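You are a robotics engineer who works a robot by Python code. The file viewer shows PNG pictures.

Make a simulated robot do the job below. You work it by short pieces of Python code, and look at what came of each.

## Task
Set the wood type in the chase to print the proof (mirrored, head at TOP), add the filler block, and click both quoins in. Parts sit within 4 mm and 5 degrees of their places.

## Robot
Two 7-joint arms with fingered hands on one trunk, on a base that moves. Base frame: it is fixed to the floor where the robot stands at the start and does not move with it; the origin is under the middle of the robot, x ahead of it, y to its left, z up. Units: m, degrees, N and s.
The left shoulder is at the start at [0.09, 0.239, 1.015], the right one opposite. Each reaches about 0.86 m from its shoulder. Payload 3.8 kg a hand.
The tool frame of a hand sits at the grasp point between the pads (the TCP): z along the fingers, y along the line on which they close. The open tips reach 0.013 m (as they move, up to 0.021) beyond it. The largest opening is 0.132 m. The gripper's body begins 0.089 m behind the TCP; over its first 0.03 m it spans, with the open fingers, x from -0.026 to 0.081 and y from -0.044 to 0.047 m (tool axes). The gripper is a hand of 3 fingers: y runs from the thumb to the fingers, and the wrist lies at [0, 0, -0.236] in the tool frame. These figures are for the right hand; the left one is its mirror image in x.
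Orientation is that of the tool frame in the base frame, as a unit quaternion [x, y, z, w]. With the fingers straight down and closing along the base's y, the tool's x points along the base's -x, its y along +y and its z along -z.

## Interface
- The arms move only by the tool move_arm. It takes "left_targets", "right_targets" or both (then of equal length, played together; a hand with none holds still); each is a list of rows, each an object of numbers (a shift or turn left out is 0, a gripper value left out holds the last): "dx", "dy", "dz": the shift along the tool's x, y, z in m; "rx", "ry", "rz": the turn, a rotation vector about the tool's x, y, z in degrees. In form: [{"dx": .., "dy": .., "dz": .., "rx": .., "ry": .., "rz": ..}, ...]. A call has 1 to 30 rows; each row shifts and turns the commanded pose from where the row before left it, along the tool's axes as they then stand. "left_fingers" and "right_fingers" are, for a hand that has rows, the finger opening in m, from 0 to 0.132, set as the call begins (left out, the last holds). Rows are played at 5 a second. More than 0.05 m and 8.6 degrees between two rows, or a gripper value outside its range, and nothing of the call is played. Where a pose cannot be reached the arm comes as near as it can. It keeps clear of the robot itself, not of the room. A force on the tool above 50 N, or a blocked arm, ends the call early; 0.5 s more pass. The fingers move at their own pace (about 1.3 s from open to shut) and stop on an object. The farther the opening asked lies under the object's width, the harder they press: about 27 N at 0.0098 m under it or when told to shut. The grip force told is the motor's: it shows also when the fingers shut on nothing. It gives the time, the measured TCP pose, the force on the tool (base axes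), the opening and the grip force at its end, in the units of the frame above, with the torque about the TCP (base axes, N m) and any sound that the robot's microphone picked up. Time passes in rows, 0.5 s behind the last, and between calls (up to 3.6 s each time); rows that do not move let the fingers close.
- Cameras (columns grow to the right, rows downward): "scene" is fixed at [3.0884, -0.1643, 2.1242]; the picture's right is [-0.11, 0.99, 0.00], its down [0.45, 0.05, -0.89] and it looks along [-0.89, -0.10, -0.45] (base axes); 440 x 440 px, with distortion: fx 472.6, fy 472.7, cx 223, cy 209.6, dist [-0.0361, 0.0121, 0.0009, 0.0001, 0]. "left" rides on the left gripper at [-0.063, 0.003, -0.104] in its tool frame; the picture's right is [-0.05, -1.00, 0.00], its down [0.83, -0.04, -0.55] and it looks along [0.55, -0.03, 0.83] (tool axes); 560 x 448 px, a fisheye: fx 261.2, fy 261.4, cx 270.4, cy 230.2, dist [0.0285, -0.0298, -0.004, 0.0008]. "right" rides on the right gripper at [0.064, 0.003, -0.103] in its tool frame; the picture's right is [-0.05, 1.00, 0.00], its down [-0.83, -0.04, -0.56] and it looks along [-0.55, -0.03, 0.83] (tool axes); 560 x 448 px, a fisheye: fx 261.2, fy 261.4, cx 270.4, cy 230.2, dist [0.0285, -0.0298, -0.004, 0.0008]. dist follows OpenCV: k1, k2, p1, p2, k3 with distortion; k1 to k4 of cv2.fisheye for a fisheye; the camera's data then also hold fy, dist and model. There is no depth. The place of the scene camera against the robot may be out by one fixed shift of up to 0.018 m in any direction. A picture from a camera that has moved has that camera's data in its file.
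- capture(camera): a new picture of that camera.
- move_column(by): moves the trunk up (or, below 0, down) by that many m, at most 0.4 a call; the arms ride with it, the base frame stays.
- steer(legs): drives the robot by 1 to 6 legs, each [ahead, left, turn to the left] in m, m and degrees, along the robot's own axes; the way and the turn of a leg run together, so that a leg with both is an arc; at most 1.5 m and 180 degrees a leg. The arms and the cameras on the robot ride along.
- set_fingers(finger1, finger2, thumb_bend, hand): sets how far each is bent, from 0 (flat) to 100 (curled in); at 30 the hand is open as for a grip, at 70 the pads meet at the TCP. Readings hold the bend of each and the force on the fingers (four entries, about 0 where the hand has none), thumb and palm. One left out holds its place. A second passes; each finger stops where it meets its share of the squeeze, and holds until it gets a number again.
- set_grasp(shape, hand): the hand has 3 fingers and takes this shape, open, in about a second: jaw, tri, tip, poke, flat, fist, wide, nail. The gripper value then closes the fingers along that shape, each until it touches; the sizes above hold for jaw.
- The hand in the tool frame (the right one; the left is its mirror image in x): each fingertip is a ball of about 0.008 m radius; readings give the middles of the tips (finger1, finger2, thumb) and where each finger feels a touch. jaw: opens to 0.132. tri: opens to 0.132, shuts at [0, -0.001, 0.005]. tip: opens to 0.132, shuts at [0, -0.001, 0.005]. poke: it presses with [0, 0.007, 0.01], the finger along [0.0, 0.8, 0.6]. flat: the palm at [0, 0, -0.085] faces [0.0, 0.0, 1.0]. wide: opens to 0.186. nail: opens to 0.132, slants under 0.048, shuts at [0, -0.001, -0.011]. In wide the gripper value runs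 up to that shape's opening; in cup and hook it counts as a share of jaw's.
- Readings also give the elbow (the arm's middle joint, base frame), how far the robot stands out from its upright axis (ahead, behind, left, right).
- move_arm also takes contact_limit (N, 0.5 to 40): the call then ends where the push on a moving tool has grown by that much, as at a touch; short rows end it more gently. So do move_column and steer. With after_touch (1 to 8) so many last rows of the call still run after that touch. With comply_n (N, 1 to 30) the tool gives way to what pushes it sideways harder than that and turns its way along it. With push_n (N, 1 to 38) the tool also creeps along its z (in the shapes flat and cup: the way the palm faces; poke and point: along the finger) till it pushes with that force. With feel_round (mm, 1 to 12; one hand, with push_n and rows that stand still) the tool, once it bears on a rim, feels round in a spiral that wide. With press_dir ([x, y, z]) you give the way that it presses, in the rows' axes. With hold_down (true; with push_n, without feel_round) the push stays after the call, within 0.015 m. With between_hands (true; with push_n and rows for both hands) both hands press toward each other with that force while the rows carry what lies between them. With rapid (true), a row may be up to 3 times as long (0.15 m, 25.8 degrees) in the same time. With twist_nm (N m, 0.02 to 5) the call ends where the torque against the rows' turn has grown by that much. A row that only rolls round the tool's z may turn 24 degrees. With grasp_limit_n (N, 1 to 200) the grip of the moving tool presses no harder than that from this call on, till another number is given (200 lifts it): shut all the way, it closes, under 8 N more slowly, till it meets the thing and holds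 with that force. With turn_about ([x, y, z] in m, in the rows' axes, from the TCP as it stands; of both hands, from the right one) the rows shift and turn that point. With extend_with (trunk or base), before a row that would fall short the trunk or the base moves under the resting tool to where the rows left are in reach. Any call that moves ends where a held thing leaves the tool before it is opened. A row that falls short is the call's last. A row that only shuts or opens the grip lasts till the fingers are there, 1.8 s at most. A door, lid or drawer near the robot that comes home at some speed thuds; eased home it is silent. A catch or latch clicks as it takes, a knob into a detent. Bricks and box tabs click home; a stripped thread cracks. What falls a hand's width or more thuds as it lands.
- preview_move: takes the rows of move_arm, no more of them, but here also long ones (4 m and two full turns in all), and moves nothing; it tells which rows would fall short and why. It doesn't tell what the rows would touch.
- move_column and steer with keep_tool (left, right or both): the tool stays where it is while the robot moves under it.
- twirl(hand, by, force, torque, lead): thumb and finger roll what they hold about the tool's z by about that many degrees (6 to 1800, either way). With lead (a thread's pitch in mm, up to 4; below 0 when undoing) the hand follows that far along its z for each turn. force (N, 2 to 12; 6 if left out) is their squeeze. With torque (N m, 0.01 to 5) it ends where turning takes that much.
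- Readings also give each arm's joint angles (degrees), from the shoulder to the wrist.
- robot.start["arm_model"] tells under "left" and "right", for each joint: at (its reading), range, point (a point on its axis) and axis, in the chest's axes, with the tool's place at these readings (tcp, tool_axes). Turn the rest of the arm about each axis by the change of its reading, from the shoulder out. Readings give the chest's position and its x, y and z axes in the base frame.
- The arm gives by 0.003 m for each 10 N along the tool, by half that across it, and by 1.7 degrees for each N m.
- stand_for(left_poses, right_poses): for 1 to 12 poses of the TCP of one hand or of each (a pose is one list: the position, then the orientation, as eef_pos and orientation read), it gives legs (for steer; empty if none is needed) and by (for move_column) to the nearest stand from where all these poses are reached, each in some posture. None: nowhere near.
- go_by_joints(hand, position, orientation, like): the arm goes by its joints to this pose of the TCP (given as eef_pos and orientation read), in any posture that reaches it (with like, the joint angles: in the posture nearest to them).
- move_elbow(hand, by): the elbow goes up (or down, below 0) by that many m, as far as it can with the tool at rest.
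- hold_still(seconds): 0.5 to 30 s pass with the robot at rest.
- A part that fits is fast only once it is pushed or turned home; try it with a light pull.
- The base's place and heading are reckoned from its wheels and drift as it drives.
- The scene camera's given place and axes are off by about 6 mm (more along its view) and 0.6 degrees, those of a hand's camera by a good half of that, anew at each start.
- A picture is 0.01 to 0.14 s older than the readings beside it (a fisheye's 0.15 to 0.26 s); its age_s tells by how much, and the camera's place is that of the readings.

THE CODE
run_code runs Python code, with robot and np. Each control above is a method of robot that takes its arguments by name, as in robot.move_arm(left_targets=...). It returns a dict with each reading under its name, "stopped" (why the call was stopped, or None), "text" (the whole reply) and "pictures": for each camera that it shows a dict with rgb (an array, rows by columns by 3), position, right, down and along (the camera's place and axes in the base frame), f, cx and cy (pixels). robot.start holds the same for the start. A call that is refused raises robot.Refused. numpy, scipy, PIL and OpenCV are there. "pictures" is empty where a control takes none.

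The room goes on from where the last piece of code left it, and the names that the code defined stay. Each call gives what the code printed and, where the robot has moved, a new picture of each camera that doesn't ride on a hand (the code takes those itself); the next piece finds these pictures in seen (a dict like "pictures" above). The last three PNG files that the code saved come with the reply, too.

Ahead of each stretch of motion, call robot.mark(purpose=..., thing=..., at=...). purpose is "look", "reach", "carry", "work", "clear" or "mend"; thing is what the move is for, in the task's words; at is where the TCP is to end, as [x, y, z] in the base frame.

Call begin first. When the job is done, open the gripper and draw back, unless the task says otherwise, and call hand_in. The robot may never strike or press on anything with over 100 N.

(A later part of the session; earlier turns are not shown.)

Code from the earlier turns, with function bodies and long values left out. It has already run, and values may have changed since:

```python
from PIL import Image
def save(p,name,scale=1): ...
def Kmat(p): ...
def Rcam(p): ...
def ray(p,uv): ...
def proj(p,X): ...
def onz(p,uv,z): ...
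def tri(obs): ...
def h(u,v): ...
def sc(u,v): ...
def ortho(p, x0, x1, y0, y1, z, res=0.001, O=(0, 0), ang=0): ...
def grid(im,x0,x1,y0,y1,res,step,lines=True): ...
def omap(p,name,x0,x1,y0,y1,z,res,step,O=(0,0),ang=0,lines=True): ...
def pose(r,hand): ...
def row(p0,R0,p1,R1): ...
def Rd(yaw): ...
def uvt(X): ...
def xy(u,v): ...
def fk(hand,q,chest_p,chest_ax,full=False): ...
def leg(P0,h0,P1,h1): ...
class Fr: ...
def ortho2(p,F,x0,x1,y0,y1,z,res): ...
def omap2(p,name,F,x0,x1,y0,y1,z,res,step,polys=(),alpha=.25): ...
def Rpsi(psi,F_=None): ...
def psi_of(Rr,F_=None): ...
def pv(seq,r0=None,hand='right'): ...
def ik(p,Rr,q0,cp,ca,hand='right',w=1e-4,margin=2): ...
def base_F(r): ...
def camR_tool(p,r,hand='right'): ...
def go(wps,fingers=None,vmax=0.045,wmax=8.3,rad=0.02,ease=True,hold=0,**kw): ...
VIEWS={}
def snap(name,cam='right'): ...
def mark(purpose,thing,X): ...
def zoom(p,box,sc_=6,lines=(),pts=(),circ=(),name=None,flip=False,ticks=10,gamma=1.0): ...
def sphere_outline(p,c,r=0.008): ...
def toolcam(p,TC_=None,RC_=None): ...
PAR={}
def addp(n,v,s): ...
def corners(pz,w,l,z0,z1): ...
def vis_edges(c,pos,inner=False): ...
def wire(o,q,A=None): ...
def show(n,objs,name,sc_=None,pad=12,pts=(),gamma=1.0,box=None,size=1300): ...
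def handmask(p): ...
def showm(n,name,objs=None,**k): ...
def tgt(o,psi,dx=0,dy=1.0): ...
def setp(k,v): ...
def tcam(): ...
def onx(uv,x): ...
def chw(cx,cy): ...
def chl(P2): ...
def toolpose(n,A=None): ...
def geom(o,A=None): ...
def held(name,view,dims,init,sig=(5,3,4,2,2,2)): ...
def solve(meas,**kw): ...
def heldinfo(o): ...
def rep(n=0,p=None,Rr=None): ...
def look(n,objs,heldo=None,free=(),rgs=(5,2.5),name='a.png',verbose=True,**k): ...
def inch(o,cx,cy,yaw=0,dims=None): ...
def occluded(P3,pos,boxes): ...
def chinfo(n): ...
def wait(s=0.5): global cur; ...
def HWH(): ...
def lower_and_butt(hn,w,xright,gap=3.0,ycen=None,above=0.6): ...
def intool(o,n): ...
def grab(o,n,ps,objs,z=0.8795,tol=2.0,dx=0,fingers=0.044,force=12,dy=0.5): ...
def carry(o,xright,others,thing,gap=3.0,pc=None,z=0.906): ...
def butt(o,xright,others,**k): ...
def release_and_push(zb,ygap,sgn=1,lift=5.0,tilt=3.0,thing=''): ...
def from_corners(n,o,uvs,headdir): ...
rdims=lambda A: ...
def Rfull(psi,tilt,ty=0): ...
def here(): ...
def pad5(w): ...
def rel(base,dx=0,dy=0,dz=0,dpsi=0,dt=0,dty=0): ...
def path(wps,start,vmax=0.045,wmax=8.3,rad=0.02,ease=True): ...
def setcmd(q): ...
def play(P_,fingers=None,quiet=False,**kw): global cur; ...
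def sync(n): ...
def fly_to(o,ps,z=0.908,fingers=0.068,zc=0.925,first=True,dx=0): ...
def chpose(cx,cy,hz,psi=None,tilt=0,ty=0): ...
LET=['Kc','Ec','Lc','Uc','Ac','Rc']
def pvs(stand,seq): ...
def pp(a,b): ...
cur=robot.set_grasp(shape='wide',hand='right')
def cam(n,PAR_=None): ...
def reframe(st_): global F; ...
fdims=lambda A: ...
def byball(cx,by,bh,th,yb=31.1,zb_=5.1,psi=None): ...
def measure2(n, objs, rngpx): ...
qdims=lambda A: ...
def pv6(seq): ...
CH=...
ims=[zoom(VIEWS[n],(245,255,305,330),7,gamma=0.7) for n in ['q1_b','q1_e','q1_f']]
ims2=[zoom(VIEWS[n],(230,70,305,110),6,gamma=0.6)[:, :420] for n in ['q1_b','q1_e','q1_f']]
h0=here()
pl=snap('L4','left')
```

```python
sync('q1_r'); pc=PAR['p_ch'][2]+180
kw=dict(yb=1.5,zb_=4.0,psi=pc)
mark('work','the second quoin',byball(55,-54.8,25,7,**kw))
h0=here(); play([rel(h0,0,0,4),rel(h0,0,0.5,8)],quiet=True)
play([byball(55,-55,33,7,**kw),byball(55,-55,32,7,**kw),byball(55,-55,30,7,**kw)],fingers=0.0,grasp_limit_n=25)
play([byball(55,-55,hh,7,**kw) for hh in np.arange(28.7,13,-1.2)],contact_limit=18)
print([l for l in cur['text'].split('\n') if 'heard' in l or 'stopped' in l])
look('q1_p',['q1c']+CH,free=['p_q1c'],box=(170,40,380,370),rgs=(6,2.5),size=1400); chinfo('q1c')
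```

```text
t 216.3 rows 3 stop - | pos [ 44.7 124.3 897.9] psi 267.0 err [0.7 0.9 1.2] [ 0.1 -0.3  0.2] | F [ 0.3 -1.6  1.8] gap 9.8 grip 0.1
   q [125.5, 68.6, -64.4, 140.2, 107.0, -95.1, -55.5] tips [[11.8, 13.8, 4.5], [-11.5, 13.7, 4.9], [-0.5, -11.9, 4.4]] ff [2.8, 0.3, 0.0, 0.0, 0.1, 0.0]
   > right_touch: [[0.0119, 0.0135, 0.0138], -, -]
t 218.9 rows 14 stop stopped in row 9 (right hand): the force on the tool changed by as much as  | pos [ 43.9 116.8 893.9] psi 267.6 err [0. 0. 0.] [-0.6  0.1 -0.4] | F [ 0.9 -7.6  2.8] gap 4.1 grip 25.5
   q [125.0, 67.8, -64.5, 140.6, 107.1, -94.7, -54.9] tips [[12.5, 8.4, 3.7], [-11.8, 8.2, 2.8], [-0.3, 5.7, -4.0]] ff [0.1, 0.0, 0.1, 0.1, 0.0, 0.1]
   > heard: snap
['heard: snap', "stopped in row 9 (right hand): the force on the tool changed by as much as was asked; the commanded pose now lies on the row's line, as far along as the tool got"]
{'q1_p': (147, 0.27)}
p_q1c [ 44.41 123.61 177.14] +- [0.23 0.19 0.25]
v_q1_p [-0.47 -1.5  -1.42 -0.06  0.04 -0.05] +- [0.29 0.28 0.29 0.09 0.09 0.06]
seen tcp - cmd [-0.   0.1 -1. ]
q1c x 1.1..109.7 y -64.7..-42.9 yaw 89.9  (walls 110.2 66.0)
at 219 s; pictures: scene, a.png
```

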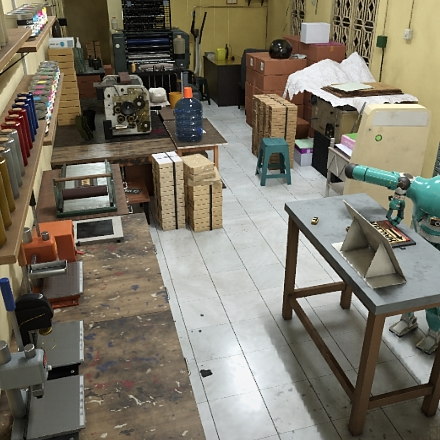

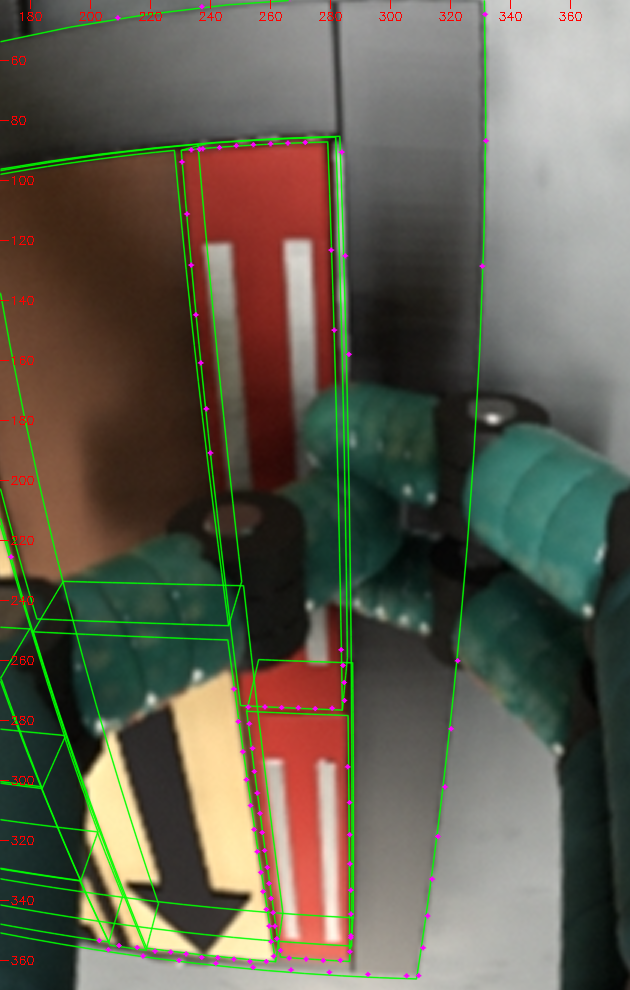

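```python
wait(0.5)
look('q1_s',['q1c']+CH,free=['p_q1c','p_q2c'],box=(170,40,380,370),rgs=(4,2.5),size=1400); chinfo('q1c'); chinfo('q2c')
print(chl(toolpose('q1_s')[0]),toolpose('q1_s')[0][2]*1000-862.54)
```

```text
t 219.4 rows 0 stop - | pos [ 44.  118.4 894.7] psi 267.5 err [0.1 1.6 0.8] [-0.6  0.1 -0.3] | F [ 0.6 -5.6  3.9] gap 1.7 grip 25.1
   q [125.2, 67.9, -64.4, 140.5, 107.2, -94.9, -55.0] tips [[12.3, 9.6, 3.3], [-12.5, 10.2, 4.1], [-0.6, 4.0, -1.9]] ff [7.9, 0.0, 0.0, 0.1, 0.1, 0.1]
   > right_mean force: [-3.56, 5.37, 3.79]
   > right_touch: [[0.0095, 0.0076, 0.0088], -, -]
{'q1_s': (156, 0.33)}
p_q2c [-66.12 128.03 177.04] +- [0.45 0.25 0.29]
p_q1c [ 44.42 122.79 177.13] +- [0.24 0.2  0.25]
v_q1_s [-0.75  1.34 -1.69  0.04  0.03  0.03] +- [0.28 0.28 0.29 0.09 0.09 0.07]
seen tcp - cmd [-0.1 -0.6 -1.1]
q1c x 1.2..109.7 y -65.5..-43.8 yaw 89.9  (walls 110.2 66.0)
q2c x -109.5..-0.9 y -65.7..-43.8 yaw 89.8  (walls 110.2 66.0)
[ 55.1236 -61.2433] 30.218477056022266
at 219 s; pictures: scene, a.png
```

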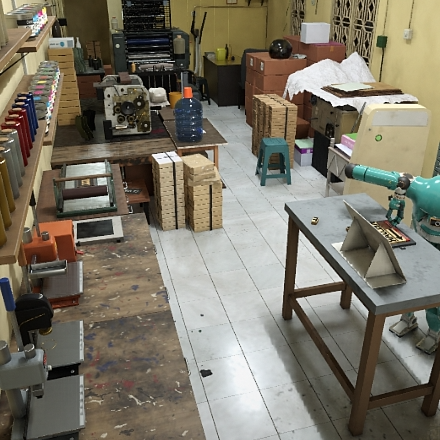

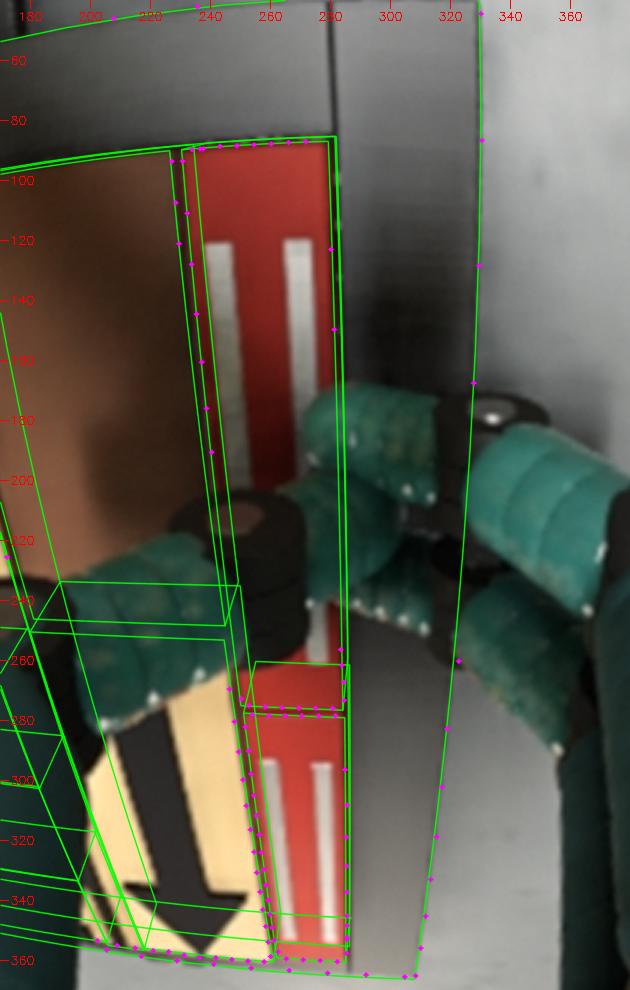

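```python
sync('q1_s'); h0=here()
end=[0.06,0.15,1.04,262,0]
mark('clear','the chase',end)
play([rel(h0,0,-1,5),rel(h0,0,0,16,0,-1)],quiet=True)
pv6([end])
go([end],fingers=0.132,hold=3)
CH=['chi','cho','rulec','arrowc','fillc','q2c','q1c']+LET
look('fin',CH+['B','F'],free=['p_'+k for k in CH if k not in('chi','cho')],name=None,rgs=(5,2.5),verbose=False)
for k in CH[2:]: chinfo(k)
q=cam('fin'); FC=Fr(PAR['p_ch'][:2]/1000,PAR['p_ch'][2]-90)
im=ortho2(q,FC,-0.15,0.15,-0.1,0.1,0.881,0.00025); Image.fromarray(im).save('a.png')
Image.fromarray(im[:,::-1]).resize((750,500)).save('b.png')
save(VIEWS['fin'],'c.png',2)
```

```text
every row is in reach
t 222.0 rows 8 stop - | pos [  60.8  155.2 1039.9] psi 262.0 err [ 0.8  5.2 -0.1] [-0.5  0.1 -0. ] | F [0.2 0.  0.3] gap 130.8 grip 0.0
   q [138.6, 74.4, -60.4, 117.7, 127.3, -107.7, -68.0] tips [[11.8, 73.3, 5.1], [-11.9, 74.2, 4.6], [-0.1, -75.5, 3.5]] ff [0.1, 0.0, 0.1, 0.1, 0.0, 0.0]
   > right_mean force: [-0.22, -0.2, 0.44]
seen tcp - cmd [ 0.5  4.7 -0.6]
rulec x -110.8..107.5 y -2.0..15.0 yaw 88.8  (walls 110.2 66.0)
arrowc x -110.3..19.7 y -46.6..-4.5 yaw 89.8  (walls 110.2 66.0)
fillc x 21.1..109.5 y -42.3..-0.7 yaw -90.0  (walls 110.2 66.0)
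q2c x -110.5..-2.0 y -66.2..-44.3 yaw -89.8  (walls 110.2 66.0)
q1c x 1.1..109.7 y -65.8..-43.8 yaw -89.7  (walls 110.2 66.0)
Kc x 71.2..110.8 y 12.0..66.4 yaw -0.0  (walls 110.2 66.0)
Ec x 36.9..70.5 y 12.2..66.7 yaw -0.2  (walls 110.2 66.0)
Lc x 6.0..37.4 y 12.0..66.4 yaw 0.1  (walls 110.2 66.0)
Uc x -31.9..6.6 y 13.7..69.1 yaw 1.5  (walls 110.2 66.0)
Ac x -76.7..-34.3 y 12.4..66.8 yaw 0.1  (walls 110.2 66.0)
Rc x -111.1..-74.5 y 12.8..67.5 yaw 0.4  (walls 110.2 66.0)
at 222 s; pictures: scene, a.png, b.png, c.png
```

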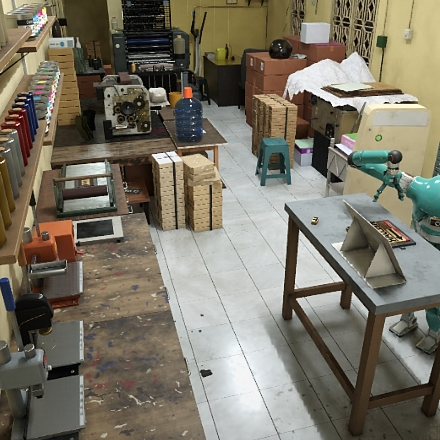

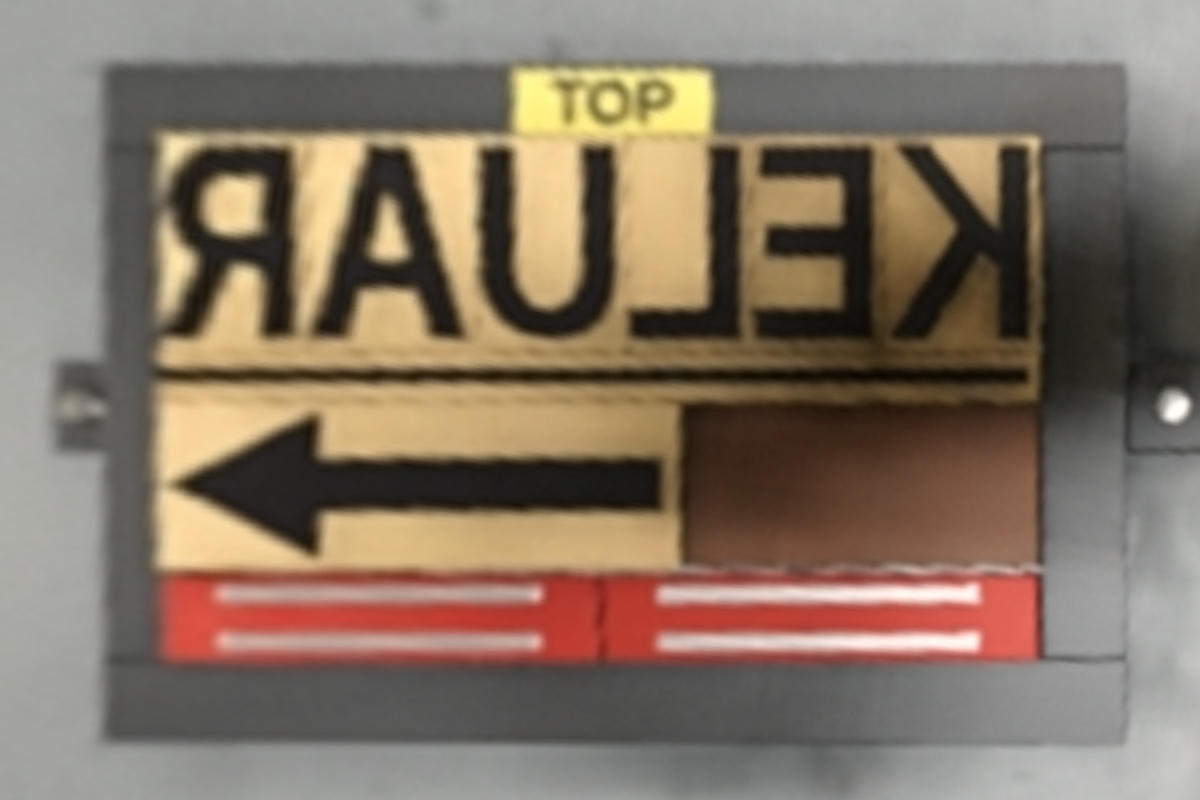

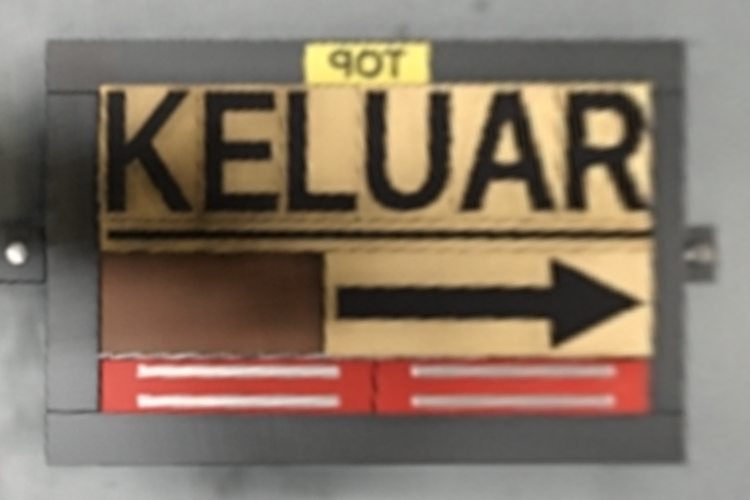

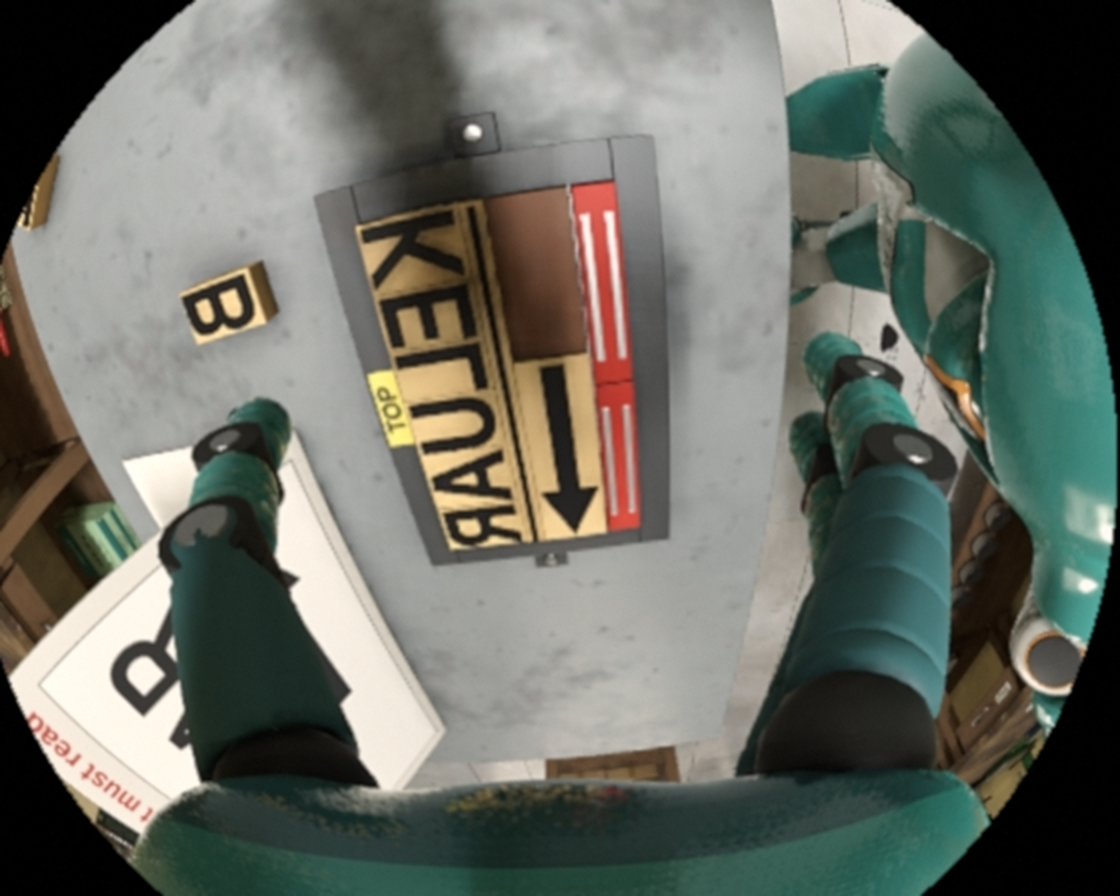

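Request:
hand_in()

```text
Handed in.
```

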